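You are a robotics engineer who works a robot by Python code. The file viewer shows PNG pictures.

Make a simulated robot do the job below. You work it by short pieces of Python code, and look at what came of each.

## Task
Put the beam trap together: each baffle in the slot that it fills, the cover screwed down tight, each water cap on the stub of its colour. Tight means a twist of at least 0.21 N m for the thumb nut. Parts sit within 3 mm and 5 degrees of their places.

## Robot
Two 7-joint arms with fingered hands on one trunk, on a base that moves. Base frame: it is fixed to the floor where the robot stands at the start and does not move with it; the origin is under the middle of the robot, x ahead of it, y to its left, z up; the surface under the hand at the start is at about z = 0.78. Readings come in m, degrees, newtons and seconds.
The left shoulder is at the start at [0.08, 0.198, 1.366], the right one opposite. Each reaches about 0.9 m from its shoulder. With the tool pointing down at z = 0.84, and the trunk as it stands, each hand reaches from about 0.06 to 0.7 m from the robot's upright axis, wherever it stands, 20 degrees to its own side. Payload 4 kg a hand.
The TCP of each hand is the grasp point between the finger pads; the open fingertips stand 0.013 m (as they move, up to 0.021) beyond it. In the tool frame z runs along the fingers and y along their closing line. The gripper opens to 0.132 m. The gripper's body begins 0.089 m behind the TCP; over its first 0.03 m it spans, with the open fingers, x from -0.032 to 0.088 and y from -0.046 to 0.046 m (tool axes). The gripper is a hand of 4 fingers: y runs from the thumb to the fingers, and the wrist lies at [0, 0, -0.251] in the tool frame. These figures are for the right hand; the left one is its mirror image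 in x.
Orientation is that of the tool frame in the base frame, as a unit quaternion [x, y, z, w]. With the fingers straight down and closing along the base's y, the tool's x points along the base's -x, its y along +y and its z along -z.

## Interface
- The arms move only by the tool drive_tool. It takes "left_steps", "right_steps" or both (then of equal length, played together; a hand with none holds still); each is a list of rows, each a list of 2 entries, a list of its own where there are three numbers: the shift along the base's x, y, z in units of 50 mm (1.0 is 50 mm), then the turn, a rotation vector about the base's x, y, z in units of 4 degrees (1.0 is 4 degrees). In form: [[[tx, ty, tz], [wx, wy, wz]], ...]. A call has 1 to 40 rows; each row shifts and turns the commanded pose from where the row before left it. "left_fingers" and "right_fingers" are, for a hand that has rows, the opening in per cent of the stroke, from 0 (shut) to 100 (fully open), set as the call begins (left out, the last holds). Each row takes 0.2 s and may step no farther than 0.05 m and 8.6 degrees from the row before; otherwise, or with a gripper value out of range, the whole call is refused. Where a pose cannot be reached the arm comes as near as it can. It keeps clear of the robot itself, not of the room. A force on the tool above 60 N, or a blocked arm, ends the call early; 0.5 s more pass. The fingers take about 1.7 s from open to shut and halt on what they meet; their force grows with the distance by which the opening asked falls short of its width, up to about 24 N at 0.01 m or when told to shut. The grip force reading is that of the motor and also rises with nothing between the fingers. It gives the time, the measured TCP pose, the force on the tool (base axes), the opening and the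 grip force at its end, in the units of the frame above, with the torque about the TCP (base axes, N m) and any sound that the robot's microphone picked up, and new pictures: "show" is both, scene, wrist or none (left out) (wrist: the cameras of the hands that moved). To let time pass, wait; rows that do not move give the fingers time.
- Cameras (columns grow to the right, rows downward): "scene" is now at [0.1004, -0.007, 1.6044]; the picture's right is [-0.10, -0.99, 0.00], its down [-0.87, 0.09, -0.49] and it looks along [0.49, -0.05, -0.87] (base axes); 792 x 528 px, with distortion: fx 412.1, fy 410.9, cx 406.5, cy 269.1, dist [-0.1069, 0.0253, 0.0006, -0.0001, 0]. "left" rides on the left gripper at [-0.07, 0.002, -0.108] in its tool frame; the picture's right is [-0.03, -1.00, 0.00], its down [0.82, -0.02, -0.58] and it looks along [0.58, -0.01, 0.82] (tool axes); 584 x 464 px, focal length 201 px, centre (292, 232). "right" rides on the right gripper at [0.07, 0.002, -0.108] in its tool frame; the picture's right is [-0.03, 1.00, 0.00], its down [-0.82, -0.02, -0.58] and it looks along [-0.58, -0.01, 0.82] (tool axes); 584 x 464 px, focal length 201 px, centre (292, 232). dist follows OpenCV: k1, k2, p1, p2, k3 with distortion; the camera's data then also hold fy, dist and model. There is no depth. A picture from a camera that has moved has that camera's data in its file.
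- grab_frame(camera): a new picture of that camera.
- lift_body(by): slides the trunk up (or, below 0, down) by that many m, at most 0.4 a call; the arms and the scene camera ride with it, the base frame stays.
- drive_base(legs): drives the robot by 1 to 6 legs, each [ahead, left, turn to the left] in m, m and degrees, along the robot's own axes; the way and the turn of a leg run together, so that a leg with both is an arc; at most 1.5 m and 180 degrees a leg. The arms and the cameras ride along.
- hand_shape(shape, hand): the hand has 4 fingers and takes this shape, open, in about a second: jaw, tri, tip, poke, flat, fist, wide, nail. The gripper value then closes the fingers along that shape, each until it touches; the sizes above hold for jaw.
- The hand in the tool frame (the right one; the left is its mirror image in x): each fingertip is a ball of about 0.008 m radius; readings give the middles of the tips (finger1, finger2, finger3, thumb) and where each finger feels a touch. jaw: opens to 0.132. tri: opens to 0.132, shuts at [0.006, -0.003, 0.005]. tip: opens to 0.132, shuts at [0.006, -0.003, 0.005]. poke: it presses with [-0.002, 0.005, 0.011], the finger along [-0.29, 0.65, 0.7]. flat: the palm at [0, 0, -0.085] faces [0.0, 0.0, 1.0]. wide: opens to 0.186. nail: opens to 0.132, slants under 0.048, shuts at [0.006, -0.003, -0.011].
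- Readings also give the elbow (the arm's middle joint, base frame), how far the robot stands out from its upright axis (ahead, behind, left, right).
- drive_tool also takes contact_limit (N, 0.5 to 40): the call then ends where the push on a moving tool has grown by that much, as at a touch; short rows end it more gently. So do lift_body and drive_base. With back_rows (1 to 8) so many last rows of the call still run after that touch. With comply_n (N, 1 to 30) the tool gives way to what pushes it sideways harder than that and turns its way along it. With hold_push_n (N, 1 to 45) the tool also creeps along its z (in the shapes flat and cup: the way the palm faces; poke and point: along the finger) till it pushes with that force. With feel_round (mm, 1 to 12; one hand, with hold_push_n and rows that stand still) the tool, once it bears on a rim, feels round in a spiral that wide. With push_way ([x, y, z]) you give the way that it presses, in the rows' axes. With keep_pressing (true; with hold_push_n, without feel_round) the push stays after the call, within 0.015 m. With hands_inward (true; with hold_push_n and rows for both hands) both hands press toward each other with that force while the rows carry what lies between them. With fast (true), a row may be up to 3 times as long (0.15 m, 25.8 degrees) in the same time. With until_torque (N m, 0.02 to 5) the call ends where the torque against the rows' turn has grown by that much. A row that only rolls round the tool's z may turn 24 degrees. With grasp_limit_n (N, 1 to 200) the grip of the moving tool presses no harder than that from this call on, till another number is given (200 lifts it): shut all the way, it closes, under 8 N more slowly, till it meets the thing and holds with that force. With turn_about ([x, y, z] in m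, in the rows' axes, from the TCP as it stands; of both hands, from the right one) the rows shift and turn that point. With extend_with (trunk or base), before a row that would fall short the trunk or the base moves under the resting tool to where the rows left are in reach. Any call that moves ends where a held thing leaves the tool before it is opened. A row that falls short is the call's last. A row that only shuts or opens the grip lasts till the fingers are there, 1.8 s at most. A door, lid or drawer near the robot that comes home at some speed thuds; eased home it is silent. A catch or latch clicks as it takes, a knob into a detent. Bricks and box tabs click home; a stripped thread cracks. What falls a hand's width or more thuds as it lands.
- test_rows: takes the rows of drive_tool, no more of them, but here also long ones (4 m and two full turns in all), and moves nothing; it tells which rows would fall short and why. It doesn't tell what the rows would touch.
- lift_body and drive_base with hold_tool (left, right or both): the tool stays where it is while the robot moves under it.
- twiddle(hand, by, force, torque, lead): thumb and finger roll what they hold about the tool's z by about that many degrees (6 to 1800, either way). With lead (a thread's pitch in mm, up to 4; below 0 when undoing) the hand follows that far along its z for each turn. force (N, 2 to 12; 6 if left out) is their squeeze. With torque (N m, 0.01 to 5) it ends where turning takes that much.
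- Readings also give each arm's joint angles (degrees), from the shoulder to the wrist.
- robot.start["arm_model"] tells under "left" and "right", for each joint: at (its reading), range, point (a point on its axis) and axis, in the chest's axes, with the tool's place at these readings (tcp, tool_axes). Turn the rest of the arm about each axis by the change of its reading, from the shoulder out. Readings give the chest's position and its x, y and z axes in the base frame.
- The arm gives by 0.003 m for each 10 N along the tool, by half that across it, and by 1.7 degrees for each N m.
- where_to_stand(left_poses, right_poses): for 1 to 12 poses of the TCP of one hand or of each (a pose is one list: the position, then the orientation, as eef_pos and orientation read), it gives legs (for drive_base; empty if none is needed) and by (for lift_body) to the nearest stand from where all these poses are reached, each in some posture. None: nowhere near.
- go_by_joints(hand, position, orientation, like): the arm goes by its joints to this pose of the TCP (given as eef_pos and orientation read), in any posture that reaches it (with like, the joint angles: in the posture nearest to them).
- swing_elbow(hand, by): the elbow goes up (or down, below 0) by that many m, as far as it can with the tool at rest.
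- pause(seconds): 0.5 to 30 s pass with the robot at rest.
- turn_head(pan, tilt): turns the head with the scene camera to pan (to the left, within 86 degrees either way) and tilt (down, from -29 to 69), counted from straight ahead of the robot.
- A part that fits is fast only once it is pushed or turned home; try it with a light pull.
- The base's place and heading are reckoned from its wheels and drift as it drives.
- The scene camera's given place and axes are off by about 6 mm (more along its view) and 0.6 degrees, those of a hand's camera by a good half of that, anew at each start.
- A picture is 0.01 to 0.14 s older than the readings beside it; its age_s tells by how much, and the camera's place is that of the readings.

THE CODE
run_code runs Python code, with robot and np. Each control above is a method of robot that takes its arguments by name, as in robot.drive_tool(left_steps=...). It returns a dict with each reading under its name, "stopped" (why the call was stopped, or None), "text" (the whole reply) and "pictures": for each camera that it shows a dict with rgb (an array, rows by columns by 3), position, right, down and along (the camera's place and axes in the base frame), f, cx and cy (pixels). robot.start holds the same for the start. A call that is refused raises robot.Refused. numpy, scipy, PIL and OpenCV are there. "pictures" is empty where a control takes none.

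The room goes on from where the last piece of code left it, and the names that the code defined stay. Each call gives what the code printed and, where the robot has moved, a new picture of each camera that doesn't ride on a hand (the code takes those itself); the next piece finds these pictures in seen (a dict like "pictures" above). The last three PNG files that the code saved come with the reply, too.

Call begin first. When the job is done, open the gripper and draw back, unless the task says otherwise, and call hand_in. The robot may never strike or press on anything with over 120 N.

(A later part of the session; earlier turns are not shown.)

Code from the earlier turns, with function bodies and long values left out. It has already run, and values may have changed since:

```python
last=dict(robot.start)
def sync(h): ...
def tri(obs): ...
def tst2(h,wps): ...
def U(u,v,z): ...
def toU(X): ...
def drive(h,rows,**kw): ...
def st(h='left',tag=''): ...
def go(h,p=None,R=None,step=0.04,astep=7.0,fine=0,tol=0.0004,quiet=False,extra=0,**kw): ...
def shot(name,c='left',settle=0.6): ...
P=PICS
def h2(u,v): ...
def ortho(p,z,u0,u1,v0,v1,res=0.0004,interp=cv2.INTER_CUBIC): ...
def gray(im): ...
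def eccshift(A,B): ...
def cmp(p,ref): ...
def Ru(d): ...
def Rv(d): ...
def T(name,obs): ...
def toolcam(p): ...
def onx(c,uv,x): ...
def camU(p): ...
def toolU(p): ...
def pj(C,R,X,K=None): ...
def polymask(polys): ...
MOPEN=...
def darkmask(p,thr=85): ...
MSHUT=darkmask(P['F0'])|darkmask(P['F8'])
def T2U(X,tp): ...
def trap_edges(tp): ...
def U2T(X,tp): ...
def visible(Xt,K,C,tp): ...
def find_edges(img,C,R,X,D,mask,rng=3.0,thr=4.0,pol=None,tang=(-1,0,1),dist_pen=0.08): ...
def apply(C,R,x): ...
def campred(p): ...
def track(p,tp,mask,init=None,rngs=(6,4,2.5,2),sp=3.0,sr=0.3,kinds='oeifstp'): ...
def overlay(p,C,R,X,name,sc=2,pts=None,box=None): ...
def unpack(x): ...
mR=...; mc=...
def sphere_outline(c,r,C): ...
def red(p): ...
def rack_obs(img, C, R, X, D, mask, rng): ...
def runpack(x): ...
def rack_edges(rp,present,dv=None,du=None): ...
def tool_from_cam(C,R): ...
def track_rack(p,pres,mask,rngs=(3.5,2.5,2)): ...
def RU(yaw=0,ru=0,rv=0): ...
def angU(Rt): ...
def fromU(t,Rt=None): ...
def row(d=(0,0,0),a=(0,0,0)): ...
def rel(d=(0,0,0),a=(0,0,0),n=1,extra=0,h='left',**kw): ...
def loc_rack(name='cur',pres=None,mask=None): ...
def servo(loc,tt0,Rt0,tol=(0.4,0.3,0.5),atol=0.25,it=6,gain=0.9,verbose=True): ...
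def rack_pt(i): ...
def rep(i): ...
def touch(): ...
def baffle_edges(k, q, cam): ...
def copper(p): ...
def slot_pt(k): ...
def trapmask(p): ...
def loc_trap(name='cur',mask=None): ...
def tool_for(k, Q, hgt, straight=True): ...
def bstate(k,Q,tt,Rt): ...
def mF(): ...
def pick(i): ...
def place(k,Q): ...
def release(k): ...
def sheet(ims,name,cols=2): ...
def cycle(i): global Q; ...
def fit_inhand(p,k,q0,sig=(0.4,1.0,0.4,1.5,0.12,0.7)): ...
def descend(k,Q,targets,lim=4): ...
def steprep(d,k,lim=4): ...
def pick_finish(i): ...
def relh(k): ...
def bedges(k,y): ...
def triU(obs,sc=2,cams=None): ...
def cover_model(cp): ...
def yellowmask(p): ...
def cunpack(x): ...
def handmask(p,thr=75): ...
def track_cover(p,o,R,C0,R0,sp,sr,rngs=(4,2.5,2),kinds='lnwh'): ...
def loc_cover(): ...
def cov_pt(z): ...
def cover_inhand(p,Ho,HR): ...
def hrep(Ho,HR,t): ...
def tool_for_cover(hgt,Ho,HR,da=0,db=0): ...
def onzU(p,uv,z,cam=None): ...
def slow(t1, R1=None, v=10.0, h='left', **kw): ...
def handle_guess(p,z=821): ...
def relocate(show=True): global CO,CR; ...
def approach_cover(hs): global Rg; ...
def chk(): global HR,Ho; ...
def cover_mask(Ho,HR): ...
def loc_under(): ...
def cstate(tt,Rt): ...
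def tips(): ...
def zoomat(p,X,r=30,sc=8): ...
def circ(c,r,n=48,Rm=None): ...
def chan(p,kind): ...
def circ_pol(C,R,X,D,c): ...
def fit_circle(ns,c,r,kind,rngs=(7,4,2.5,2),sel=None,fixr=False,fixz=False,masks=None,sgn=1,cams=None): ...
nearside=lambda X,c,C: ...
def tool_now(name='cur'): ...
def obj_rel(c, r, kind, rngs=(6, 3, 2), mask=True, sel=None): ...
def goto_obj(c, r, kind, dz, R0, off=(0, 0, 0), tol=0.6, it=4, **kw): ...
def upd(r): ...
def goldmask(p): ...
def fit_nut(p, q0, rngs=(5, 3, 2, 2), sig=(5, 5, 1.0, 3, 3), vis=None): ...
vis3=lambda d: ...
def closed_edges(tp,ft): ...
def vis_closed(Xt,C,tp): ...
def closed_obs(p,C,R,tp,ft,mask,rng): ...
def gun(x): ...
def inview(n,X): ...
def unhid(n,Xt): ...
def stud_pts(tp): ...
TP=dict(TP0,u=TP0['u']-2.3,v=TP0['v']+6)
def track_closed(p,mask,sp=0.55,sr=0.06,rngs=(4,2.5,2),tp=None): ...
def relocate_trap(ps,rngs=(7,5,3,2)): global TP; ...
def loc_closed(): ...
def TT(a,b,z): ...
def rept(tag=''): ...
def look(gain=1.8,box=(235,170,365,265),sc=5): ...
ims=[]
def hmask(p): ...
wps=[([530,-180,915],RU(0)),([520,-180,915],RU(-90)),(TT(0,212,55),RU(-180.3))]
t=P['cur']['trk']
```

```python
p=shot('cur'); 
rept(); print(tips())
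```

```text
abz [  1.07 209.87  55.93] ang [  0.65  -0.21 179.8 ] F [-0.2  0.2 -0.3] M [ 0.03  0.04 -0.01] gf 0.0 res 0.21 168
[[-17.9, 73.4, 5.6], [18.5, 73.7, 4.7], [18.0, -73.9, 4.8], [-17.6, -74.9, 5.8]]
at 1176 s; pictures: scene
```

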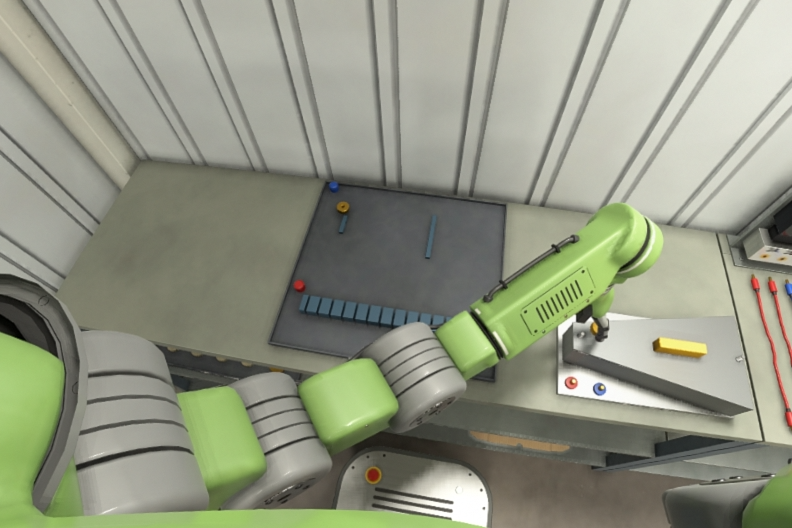

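```python
from PIL import Image
Image.fromarray(P['cur']['rgb']).resize((1168,928),Image.LANCZOS).save('a.png')
print(last['text'])
```

```text
t: 1176.2
left_eef_pos: [0.5309, -0.1123, 0.9099]
left_orientation: [-0.101, 0.995, 0.001, -0.004]
left_wrist_force: [-0.4, 0.0, -0.2]
left_mean force: [-0.21, 0.18, -0.28]
left_moment: [0.02, 0.04, -0.01]
left_finger_gap: 0.1316
left_gripper_force: 0.0
left_shape: jaw
left_fingertips: [[-0.0179, 0.0734, 0.0056], [0.0185, 0.0737, 0.0047], [0.018, -0.0739, 0.0048], [-0.0176, -0.0749, 0.0058]]
left_touch: [-, -, [0.0139, -0.08, 0.0062], [-0.0142, -0.0783, 0.0042]]
left_joint angles: [-49.8, 20.3, 36.7, 48.2, 130.9, 133.5, -89.7]
left_elbow: [0.2893, 0.079, 1.1148]
right_eef_pos: [0.3973, -0.6049, 0.9059]
right_orientation: [0.071, 0.997, 0.001, 0.0]
right_wrist_force: [0.4, 0.4, -0.5]
right_mean force: [0.0, 0.43, -0.03]
right_moment: [0.0, -0.02, -0.01]
right_finger_gap: 0.1321
right_gripper_force: 0.0
right_shape: jaw
right_fingertips: [[0.0181, 0.0737, 0.005], [-0.0183, 0.0733, 0.0052], [-0.0179, -0.0743, 0.0054], [0.0175, -0.074, 0.0042]]
right_joint angles: [77.3, 26.8, -0.3, 90.6, 109.6, 160.1, -37.7]
right_elbow: [0.2789, -0.3376, 1.0509]
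trunk travel left (down, up): [-0.749, 0.091]
robot x, y, heading: [0.0791, 0.001, 11.5]
stands out: [0.512, 0.275, 0.29, 0.746]
chest position: [0.0829, -0.001, 1.3363]
chest axes: [[0.9787, 0.2051, -0.0015], [-0.205, 0.9787, 0.0026], [0.002, -0.0022, 1.0]]
head pan, tilt: [10.0, 59.9]
at 1176 s; pictures: a.png
```

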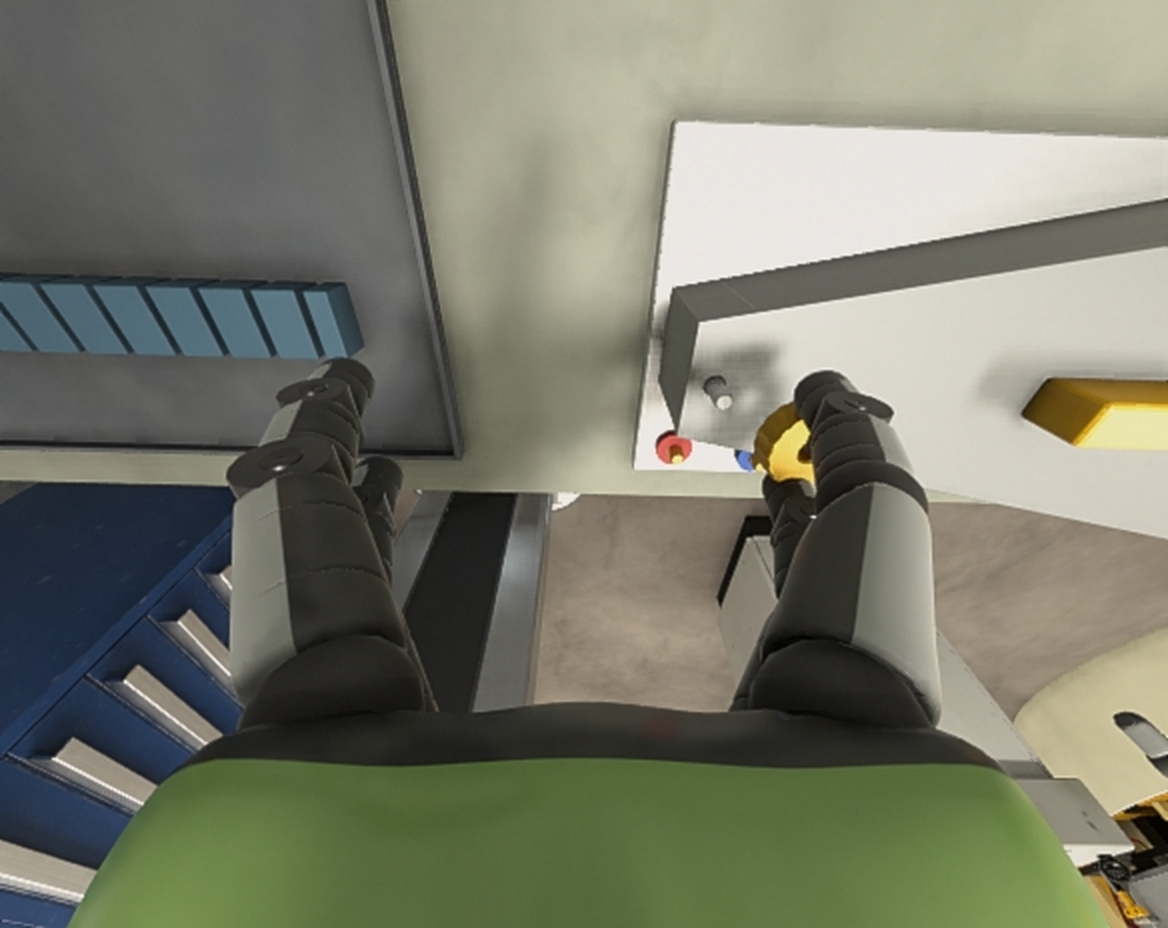

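```python
tt,Rt=rept()
q=np.array([0,-78.3,5.6])
print('nut',U2T(tt+Rt@q,TP))
r=rel((-0.5,-1.0,-16),n=4,contact_limit=4,extra=2)
tt,Rt=rept(); print(touch(), 'nut',U2T(tt+Rt@q,TP))
i1=look(1.2,(320,150,460,270),6)
r=rel((0,0,-10),n=5,contact_limit=3,extra=2)
tt,Rt=rept(); print(touch(), 'nut',U2T(tt+Rt@q,TP))
i2=look(1.2,(320,150,460,270),6)
sheet([i1,i2],'a.png')
```

```text
abz [  1.06 209.88  55.92] ang [  0.65  -0.21 179.8 ] F [-0.1  0.  -0.6] M [0.06 0.02 0.  ] gf 0.0 res 0.21 168
nut [  1.1471 131.5968  50.139 ]
 abz [  0.13 209.48  39.52] ang [  0.73  -0.26 179.78] F [ 0.  -0.  -0.7] M [ 0.03 -0.02  0.02] gf 0.0 res 0.17 155
[None, None, [0.0135, -0.0791, 0.004], [-0.0144, -0.0788, 0.0059]] nut [  0.1835 131.1949  33.6967]
 abz [  0.2  208.85  29.9 ] ang [  0.7   -0.25 179.8 ] F [-0.1 -0.1 -0.4] M [ 0.05 -0.01  0.03] gf 0.0 res 0.19 148
[None, None, [0.0144, -0.0787, 0.0043], [-0.014, -0.0775, 0.0044]] nut [  0.2754 130.5671  24.0888]
at 1182 s; pictures: scene, a.png
```

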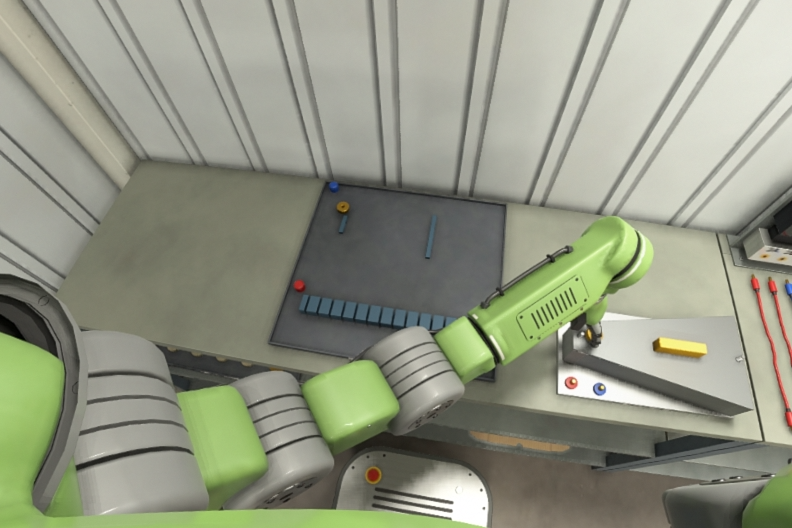

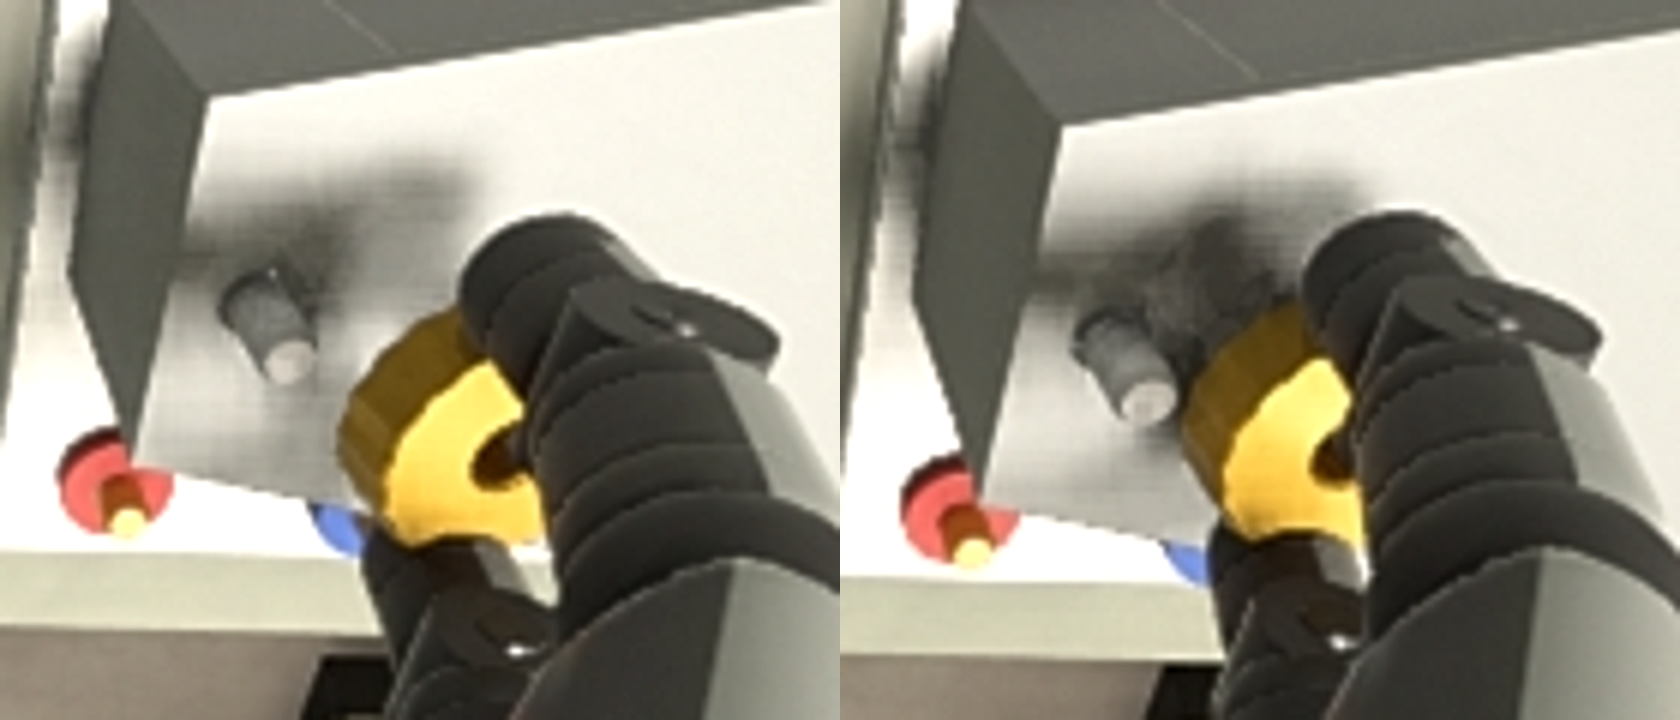

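```python
r=rel((0,0,-6),n=6,contact_limit=2,extra=2)
tt,Rt=rept(); print(touch(), 'nut',U2T(tt+Rt@q,TP))
i1=look(1.2,(320,150,460,270),6)
r=rel((0,6,0),n=6,contact_limit=4,extra=2)
tt,Rt=rept(); print(touch(), 'nut',U2T(tt+Rt@q,TP))
i2=look(1.2,(320,150,460,270),6)
sheet([i1,i2],'a.png')
```

```text
abz [  0.62 209.45  24.21] ang [  0.65  -0.18 179.83] F [ 1.1 -0.9 -0.5] M [0.1  0.02 0.03] gf 0.0 res 0.18 146
[None, None, [0.0142, -0.0785, 0.0052], [-0.014, -0.0771, 0.0048]] nut [  0.7442 131.1644  18.4531]
   >> stopped in row 6 (left hand): the force on the tool changed by as much as was asked; the commanded pose now lies on the row's line, as far along as the tool got
 abz [  0.53 210.38  24.89] ang [  0.33   0.43 179.97] F [ 1.2 -6.1 -0.3] M [-0.04 -0.05  0.1 ] gf 0.1 res 0.21 146
[None, None, [0.0143, -0.0796, 0.0062], [-0.0135, -0.0771, 0.0061]] nut [  0.8764 132.0582  19.6677]
at 1187 s; pictures: scene, a.png
```

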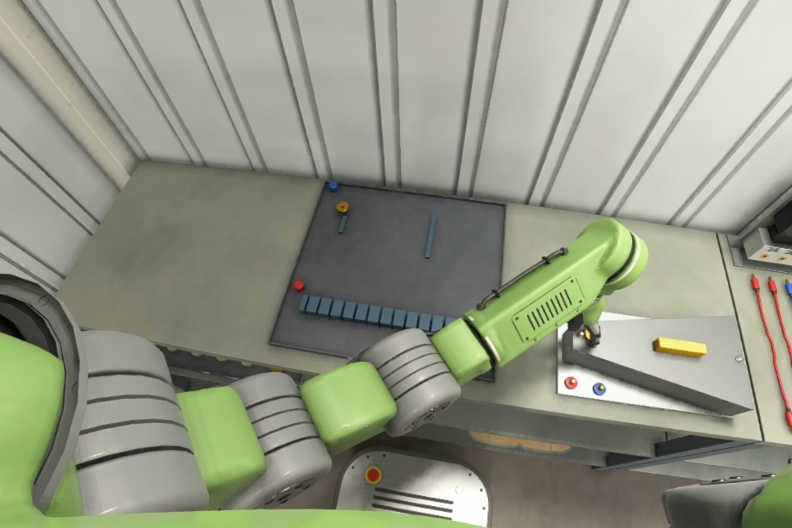

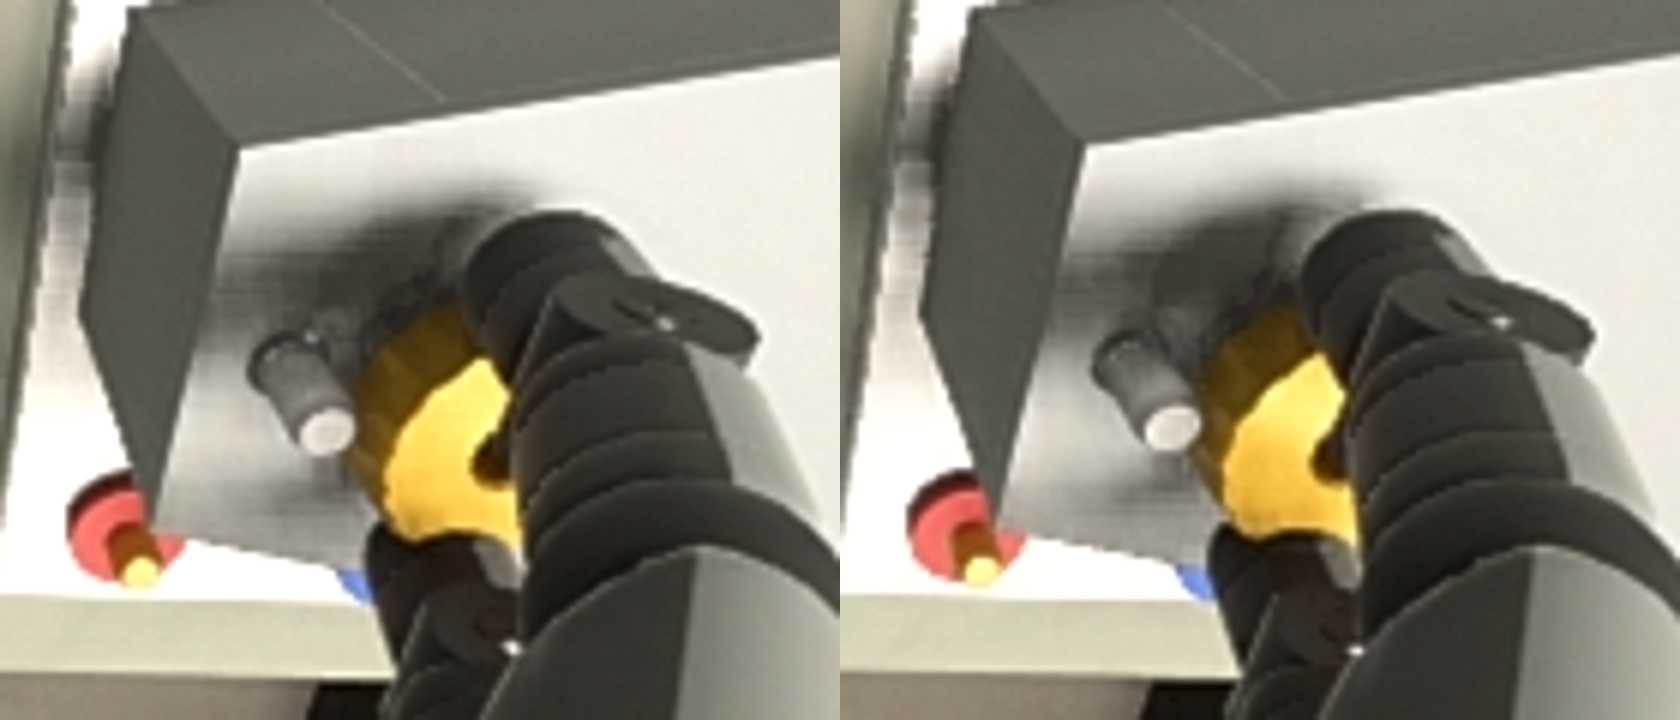

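```python
ims=[]
for k in range(2):
    r=rel((0,3,0),n=3,contact_limit=5,extra=2)
    tt,Rt=rept(); print(touch(), tips()[2:], 'readings',np.round(U2T(toolU(P['cur'])[0],TP),1))
    ims.append(look(1.2,(320,150,460,270),6))
sheet(ims,'a.png')
```

```text
abz [  0.58 211.2   24.78] ang [  0.43   0.57 179.89] F [ 0.4 -7.3  0.5] M [-0.1   0.02  0.02] gf 0.2 res 0.2 144
[None, None, [0.0137, -0.0797, 0.0053], [-0.0142, -0.0777, 0.0053]] [[18.0, -74.8, 5.2], [-17.4, -74.6, 5.4]] readings [ -0.5 211.2  23.8]
 abz [  0.4  212.97  25.74] ang [  0.39   0.73 179.84] F [  0.8 -12.5   0.2] M [-0.07  0.05  0.03] gf 0.0 res 0.19 145
[None, None, [0.0134, -0.08, 0.008], [-0.0147, -0.0791, 0.007]] [[17.4, -74.5, 5.9], [-19.6, -75.2, 4.7]] readings [ -1.2 212.3  25.3]
at 1191 s; pictures: scene, a.png
```

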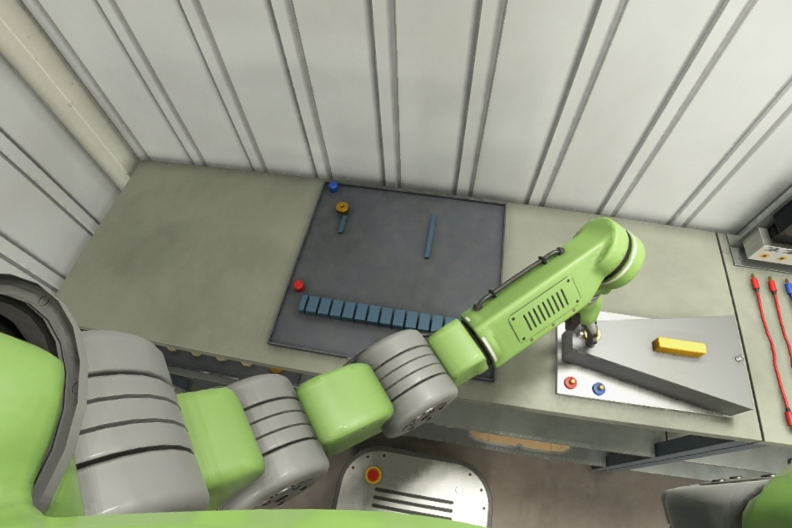

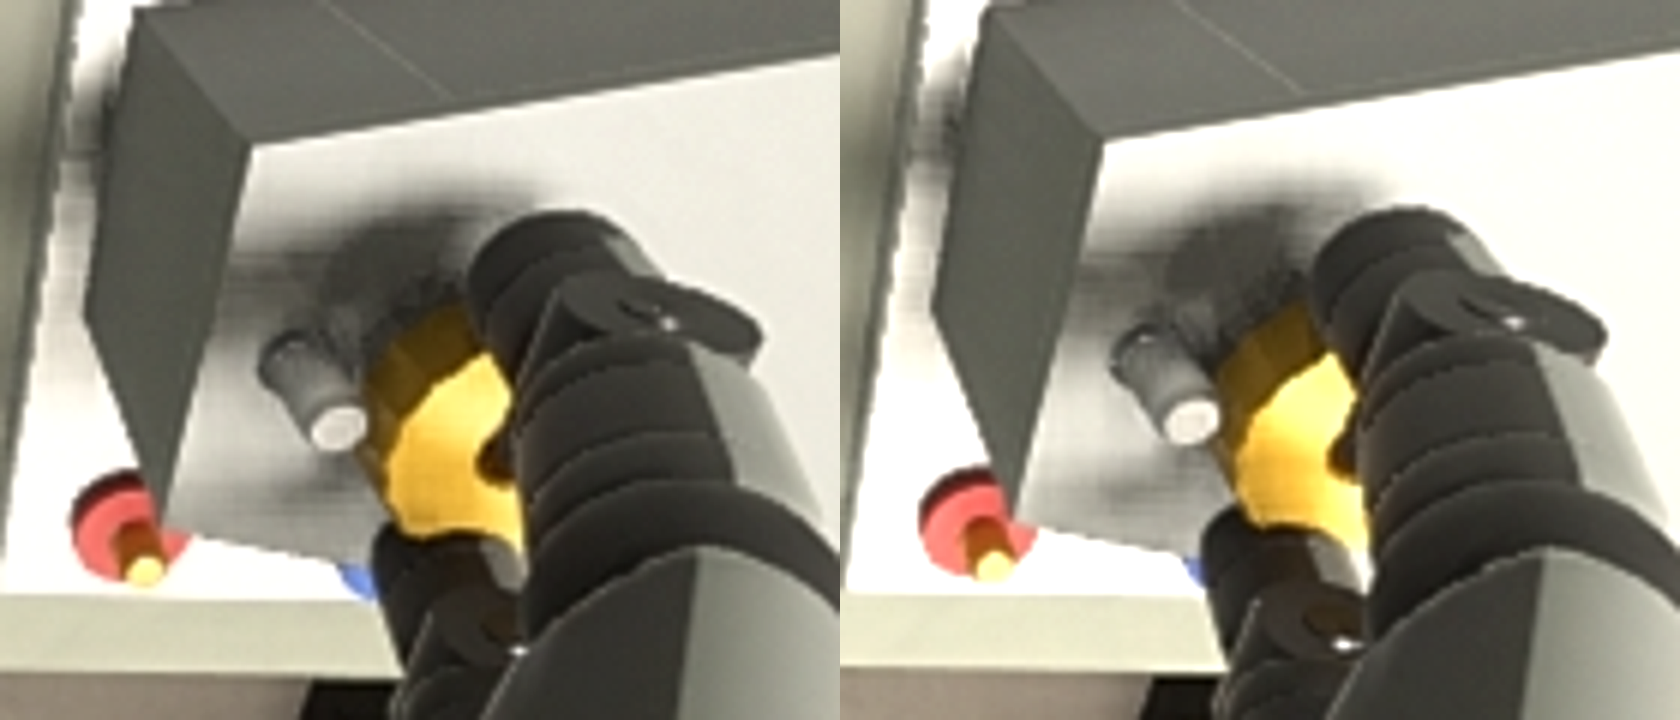

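```python
r=rel((0,-7,0),n=3,extra=2)
tt,Rt=rept(); print(touch())
r=rel((10,0,0),n=5,extra=2,contact_limit=3)
tt,Rt=rept(); print(touch())
i1=look(1.2,(320,150,460,270),6)
r=rel((0,8,0),n=8,extra=2,contact_limit=2.5)
tt,Rt=rept(); print(touch())
i2=look(1.2,(320,150,460,270),6)
sheet([i1,i2],'a.png')
```

```text
abz [  0.02 210.38  23.71] ang [  0.48   0.28 179.93] F [ 0.6 -2.7  0.1] M [ 0.02 -0.    0.03] gf 0.0 res 0.19 145
[None, None, [0.0134, -0.078, 0.0092], [-0.0143, -0.0768, 0.0085]]
 abz [ 10.47 211.12  23.98] ang [  0.54  -0.05 179.92] F [-0.1 -0.  -0.3] M [0.06 0.03 0.05] gf 0.0 res 0.18 142
[None, None, [0.0136, -0.0803, 0.0102], [-0.0154, -0.0779, 0.0063]]
   >> stopped in row 8 (left hand): the force on the tool changed by as much as was asked; the commanded pose now lies on the row's line, as far along as the tool got
 abz [ 10.63 216.77  25.13] ang [  -0.48   -0.06 -179.93] F [ 1.5 -1.7 -0.3] M [0.06 0.02 0.09] gf 0.0 res 0.2 137
[None, None, [0.0147, -0.0808, 0.0101], [-0.0155, -0.0793, 0.0057]]
at 1198 s; pictures: scene, a.png
```

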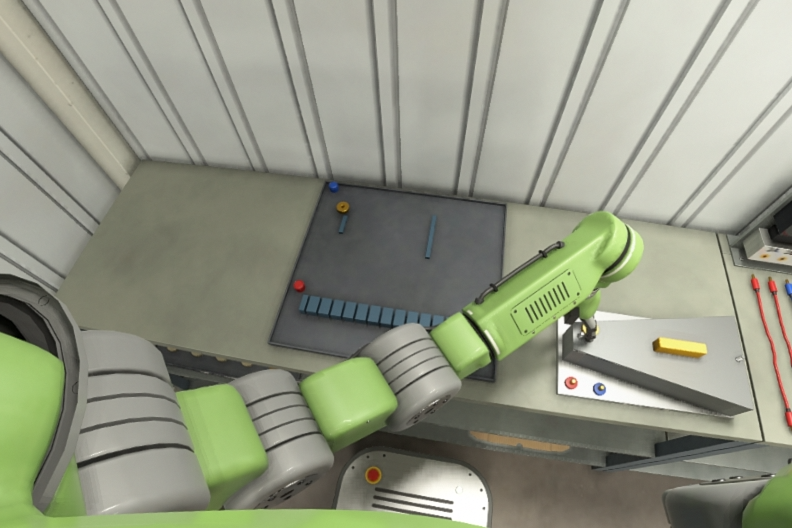

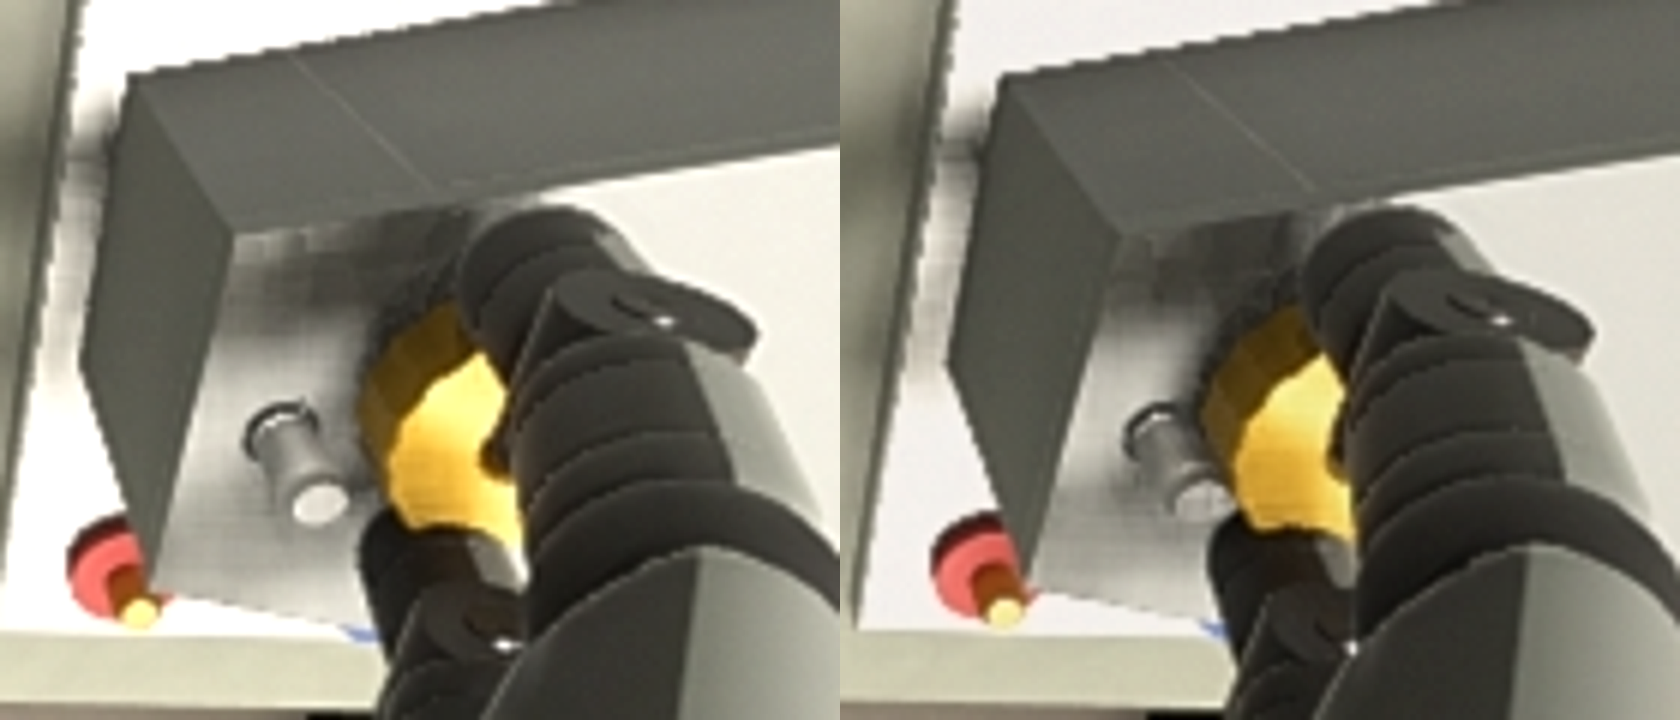

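```python
ims=[]
for k in range(2):
    r=rel((-2.5,3,0),n=4,contact_limit=6,extra=2)
    tt,Rt=rept(); print(touch(), tips()[2:], 'readings',np.round(U2T(toolU(P['cur'])[0],TP),1))
    ims.append(look(1.2,(320,150,460,270),6))
    if touch()[2] is None: break
sheet(ims,'a.png')
```

```text
>> stopped in row 6 (left hand): the force on the tool changed by as much as was asked; the commanded pose now lies on the row's line, as far along as the tool got
 abz [ 10.37 216.62  24.83] ang [  -0.19    0.27 -179.13] F [ 3.2 -6.2 -1.1] M [-0.01 -0.04  0.25] gf 0.0 res 0.26 137
[None, None, [0.0139, -0.0813, 0.0095], [-0.0146, -0.0787, 0.0071]] [[18.4, -75.7, 5.1], [-18.3, -73.2, 5.1]] readings [  9.6 216.6  24.1]
   >> stopped in row 6 (left hand): the force on the tool changed by as much as was asked; the commanded pose now lies on the row's line, as far along as the tool got
 abz [  9.58 216.74  26.22] ang [   0.17    0.43 -178.06] F [ 3.9 -8.  -2.1] M [ 0.15 -0.06  0.39] gf 0.0 res 0.17 139
[None, None, [0.0134, -0.0806, 0.0077], [-0.0145, -0.0779, 0.0078]] [[17.8, -73.3, 5.2], [-19.2, -72.8, 5.0]] readings [  8.2 217.   26. ]
at 1202 s; pictures: scene, a.png
```

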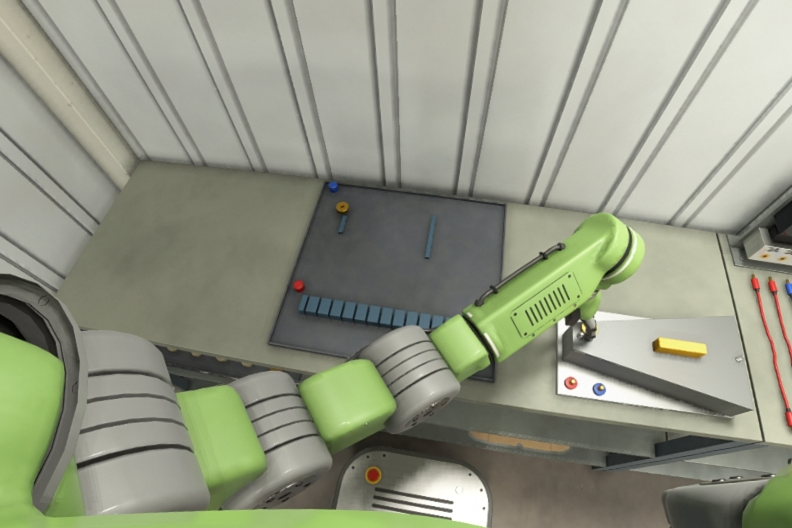

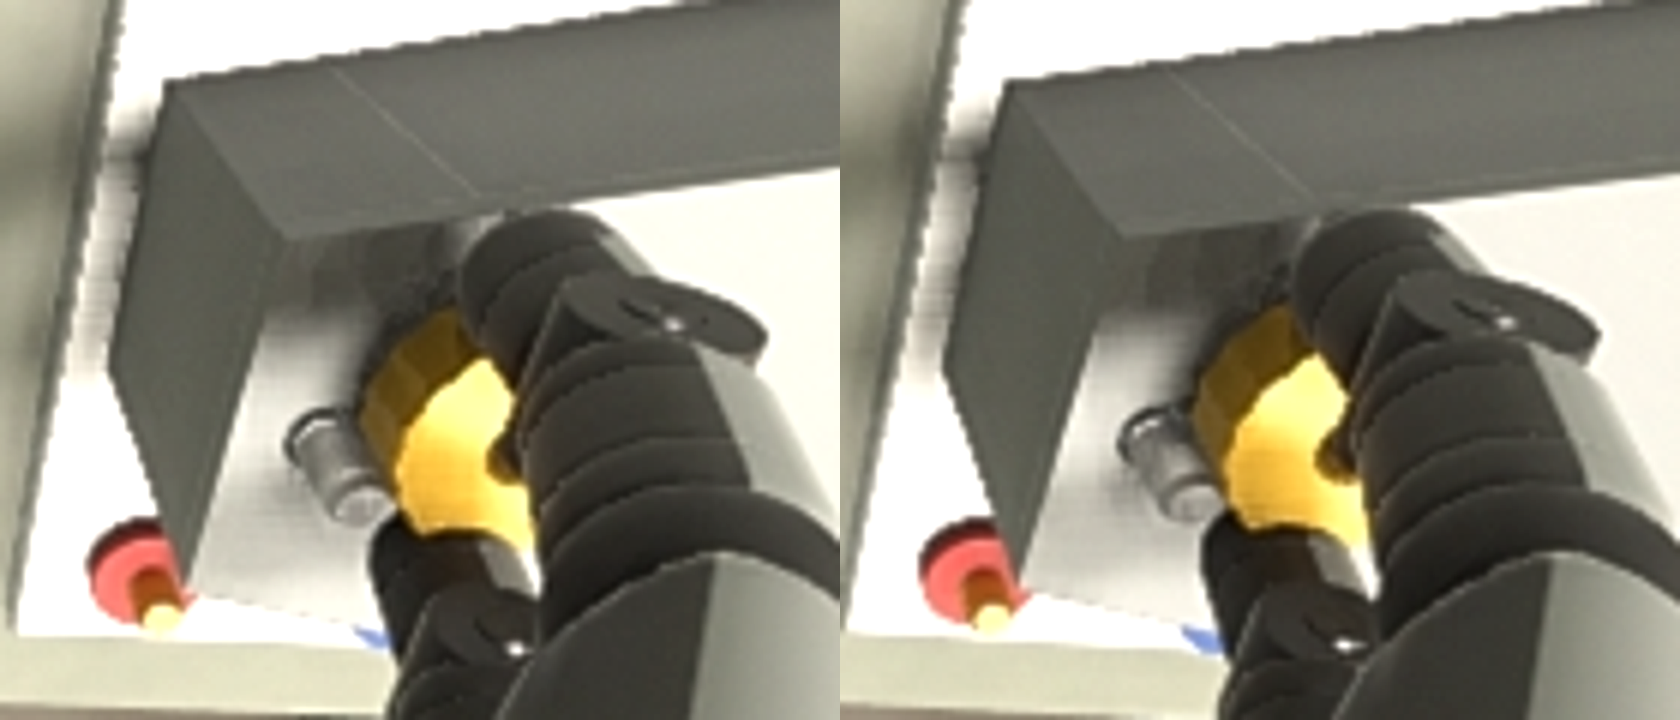

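```python
r=rel((4,-10,0),n=4,extra=2)
tt,Rt=rept(); print(touch())
servo(loc_closed,TT(4,212,23.5),RU(180),tol=(0.8,0.8,0.8),atol=0.4,it=3)
tt,Rt=rept(); print(touch())
ims=[look(1.2,(320,150,460,270),5)]
for k in range(5):
    r=rel((0,4,-0.6),n=4,contact_limit=12,extra=2)
    tt,Rt=rept(); rd=U2T(toolU(P['cur'])[0],TP); print(touch(), tips()[2:], 'readings',np.round(rd,1))
    ims.append(look(1.2,(320,150,460,270),5))
    if touch()[2] is None or np.linalg.norm(mF())>17 or abs(rd[1]-U2T(tt,TP)[1])>2.5: break
sheet(ims,'a.png',3)
```

```text
abz [ 12.35 210.56  25.94] ang [  -0.05    0.62 -178.68] F [ 0.2 -0.4 -1.2] M [0.03 0.01 0.02] gf 0.1 res 0.2 143
[None, None, [0.0142, -0.0802, 0.0055], [-0.0145, -0.079, 0.0081]]
  servo 0 e [-8.32  1.51 -2.38] ea [-0.4  -0.04 -1.32] x [0.8 0.5 0.2] res 0.2 142
  servo 1 e [-0.83  0.36 -0.15] ea [ 0.04  0.05 -0.37] x [1.2 0.2 0.5] res 0.19 148
  servo 2 e [-0.65  0.59  0.05] ea [ 0.04  0.04 -0.36] x [1.2 0.2 0.5] res 0.21 148
 abz [  4.66 211.41  23.48] ang [   0.07   -0.06 -179.63] F [-0.2  0.  -0.8] M [ 0.08 -0.02  0.01] gf 0.1 res 0.21 148
[None, None, [0.0136, -0.0801, 0.0077], [-0.0142, -0.0783, 0.0071]]
 abz [  4.02 213.59  23.11] ang [   0.03   -0.04 -179.57] F [ 0.9 -3.2 -1.1] M [ 0.04 -0.01  0.07] gf 0.1 res 0.16 144
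[None, None, [0.0145, -0.0813, 0.0083], [-0.0147, -0.0795, 0.0057]] [[18.5, -75.5, 4.7], [-19.1, -74.2, 4.7]] readings [  3.3 213.6  22.5]
 abz [  4.56 215.    24.19] ang [   0.06   -0.02 -179.57] F [  1.  -11.1  -2.7] M [ 0.11 -0.01  0.11] gf 0.0 res 0.2 143
[None, None, [0.0141, -0.0834, 0.0076], [-0.0156, -0.0812, 0.0049]] [[17.7, -75.7, 4.1], [-18.9, -76.1, 4.7]] readings [  4.1 214.8  23.8]
 abz [  4.43 215.33  24.19] ang [   0.1    -0.57 -179.45] F [  1.8 -20.9  -3. ] M [ 0.04 -0.01  0.18] gf 0.1 res 0.16 145
[None, None, [0.0147, -0.083, 0.0083], [-0.0148, -0.0814, 0.006]] [[17.7, -76.4, 3.8], [-19.6, -75.4, 4.8]] readings [  3.3 214.9  24.2]
at 1215 s; pictures: scene
```

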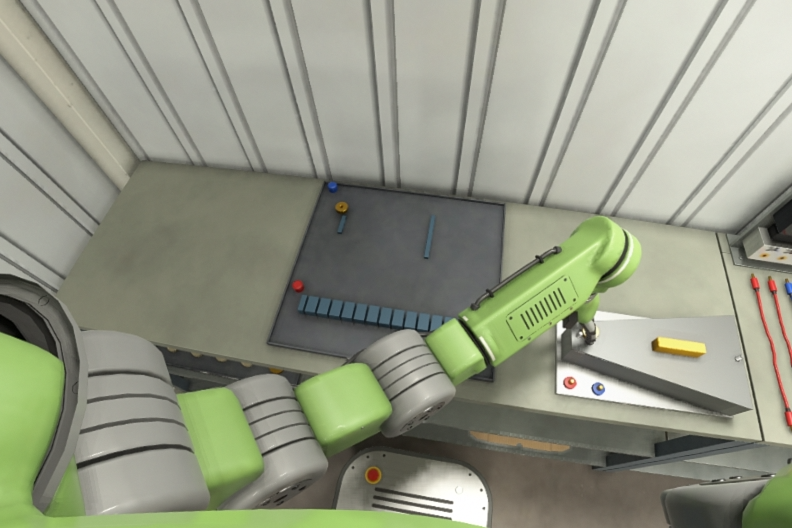

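```python
r=rel((0,-12,1),n=5,extra=2)
tt,Rt=rept(); print(touch(),tips())
ims.append(look(1.2,(320,150,460,270),5))
sheet(ims,'b.png',3)
Image.fromarray(look(1.7,(350,170,450,270),10)).save('c.png')
```

```text
abz [  4.52 209.72  24.14] ang [  0.01   0.69 179.99] F [-0.4 -4.1  0.7] M [-0.06 -0.01  0.  ] gf 0.1 res 0.18 147
[None, None, [0.0142, -0.0777, 0.0042], [-0.0146, -0.0758, 0.0103]] [[-17.9, 73.4, 5.6], [18.5, 73.7, 4.7], [17.8, -70.4, 7.6], [-19.0, -72.2, 5.4]]
at 1218 s; pictures: scene, c.png
```

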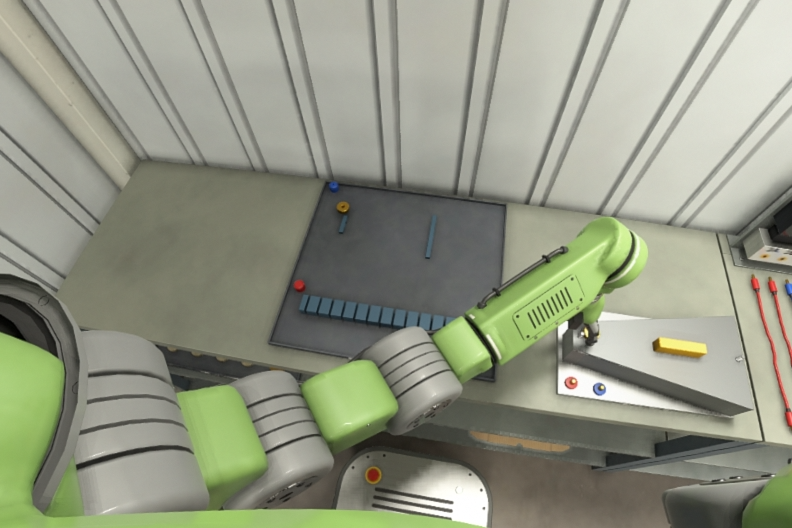

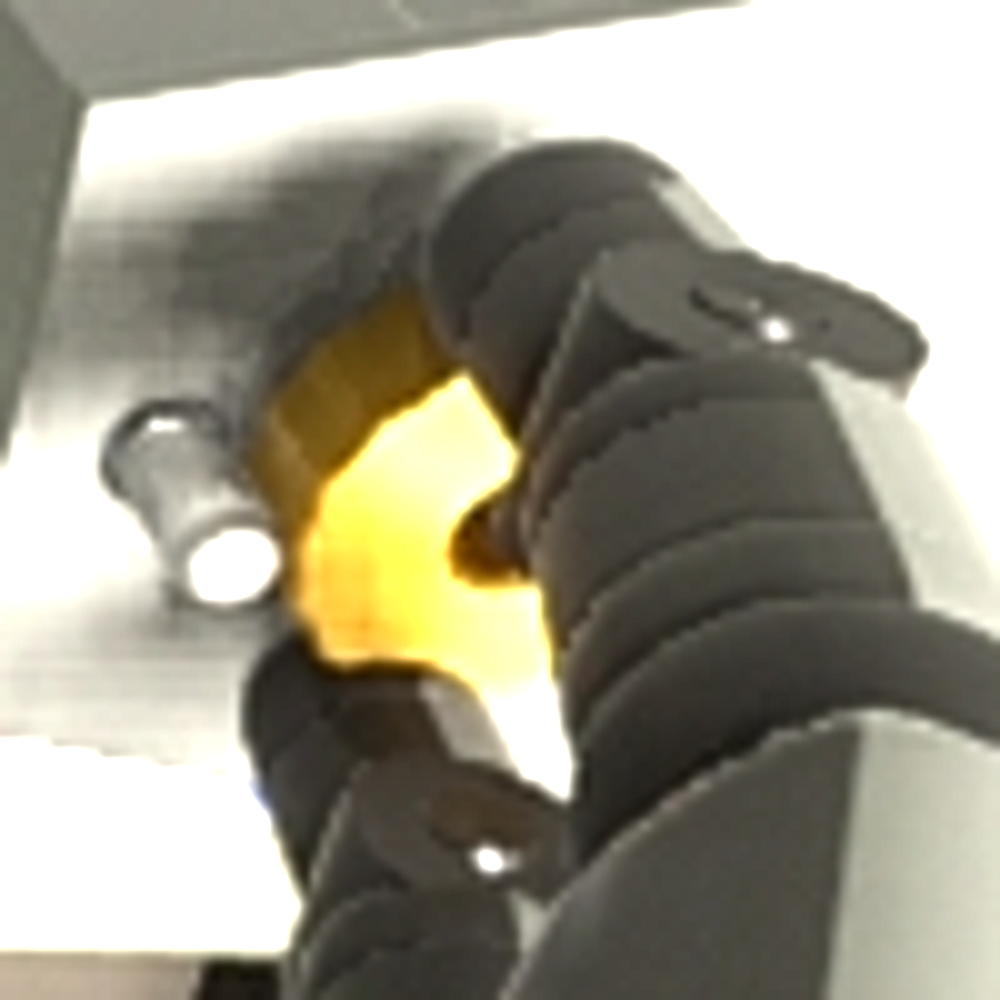

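```python
r=rel((0,-3,3),n=3)
r=rel((0,0,35),n=6,extra=1)
tt,Rt=rept(); print(touch(),tips())
ims=[look(1.2,(260,150,460,290),4)]
for f in (70,45,25):
    r=rel((0,-12,0),n=5,extra=2,fingers=f)
    tt,Rt=rept(); print(touch(),tips(),last['left_finger_gap'])
    ims.append(look(1.2,(260,150,460,290),4))
sheet(ims,'a.png',2)
```

```text
abz [  3.98 208.81  61.65] ang [   0.04   -0.21 -179.91] F [-0.2 -0.  -0.8] M [ 0.05 -0.04  0.02] gf 0.1 res 0.22 175
[None, None, [0.0136, -0.0802, 0.0108], [-0.0142, -0.0771, 0.0073]] [[-17.9, 73.4, 5.6], [18.5, 73.7, 4.7], [18.2, -73.6, 5.3], [-19.3, -73.5, 5.8]]
 abz [  4.85 196.4   62.25] ang [   0.03   -0.2  -179.96] F [-0.2  0.  -0. ] M [ 0.02 -0.01 -0.03] gf 0.3 res 0.16 130
[None, None, [0.0138, -0.0524, 0.0069], [-0.0149, -0.0562, 0.0079]] [[-17.5, 52.4, 6.2], [17.9, 52.5, 6.0], [17.7, -49.7, 6.3], [-19.6, -54.5, 5.3]] 0.0885
 abz [  5.24 184.63  61.64] ang [  -0.01   -0.33 -179.97] F [ 0.1 -0.  -0.1] M [ 0.04  0.01 -0.03] gf 0.9 res 0.12 138
[None, None, [0.0128, -0.0342, 0.0072], [-0.0159, -0.0411, 0.0102]] [[-17.8, 35.4, 5.7], [17.9, 35.8, 4.4], [17.9, -32.5, 4.7], [-20.1, -38.8, 5.0]] 0.0582
 abz [  5.28 172.91  61.8 ] ang [   0.09   -0.45 -179.94] F [-0.  -0.4  0.1] M [0.06 0.02 0.  ] gf 0.6 res 0.13 145
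[None, None, [0.014, -0.0178, 0.0105], [-0.015, -0.0239, 0.0079]] [[-18.1, 14.9, 5.2], [18.4, 14.8, 4.6], [18.4, -14.2, 4.1], [-18.8, -26.1, 6.6]] 0.025
at 1229 s; pictures: scene, a.png
```

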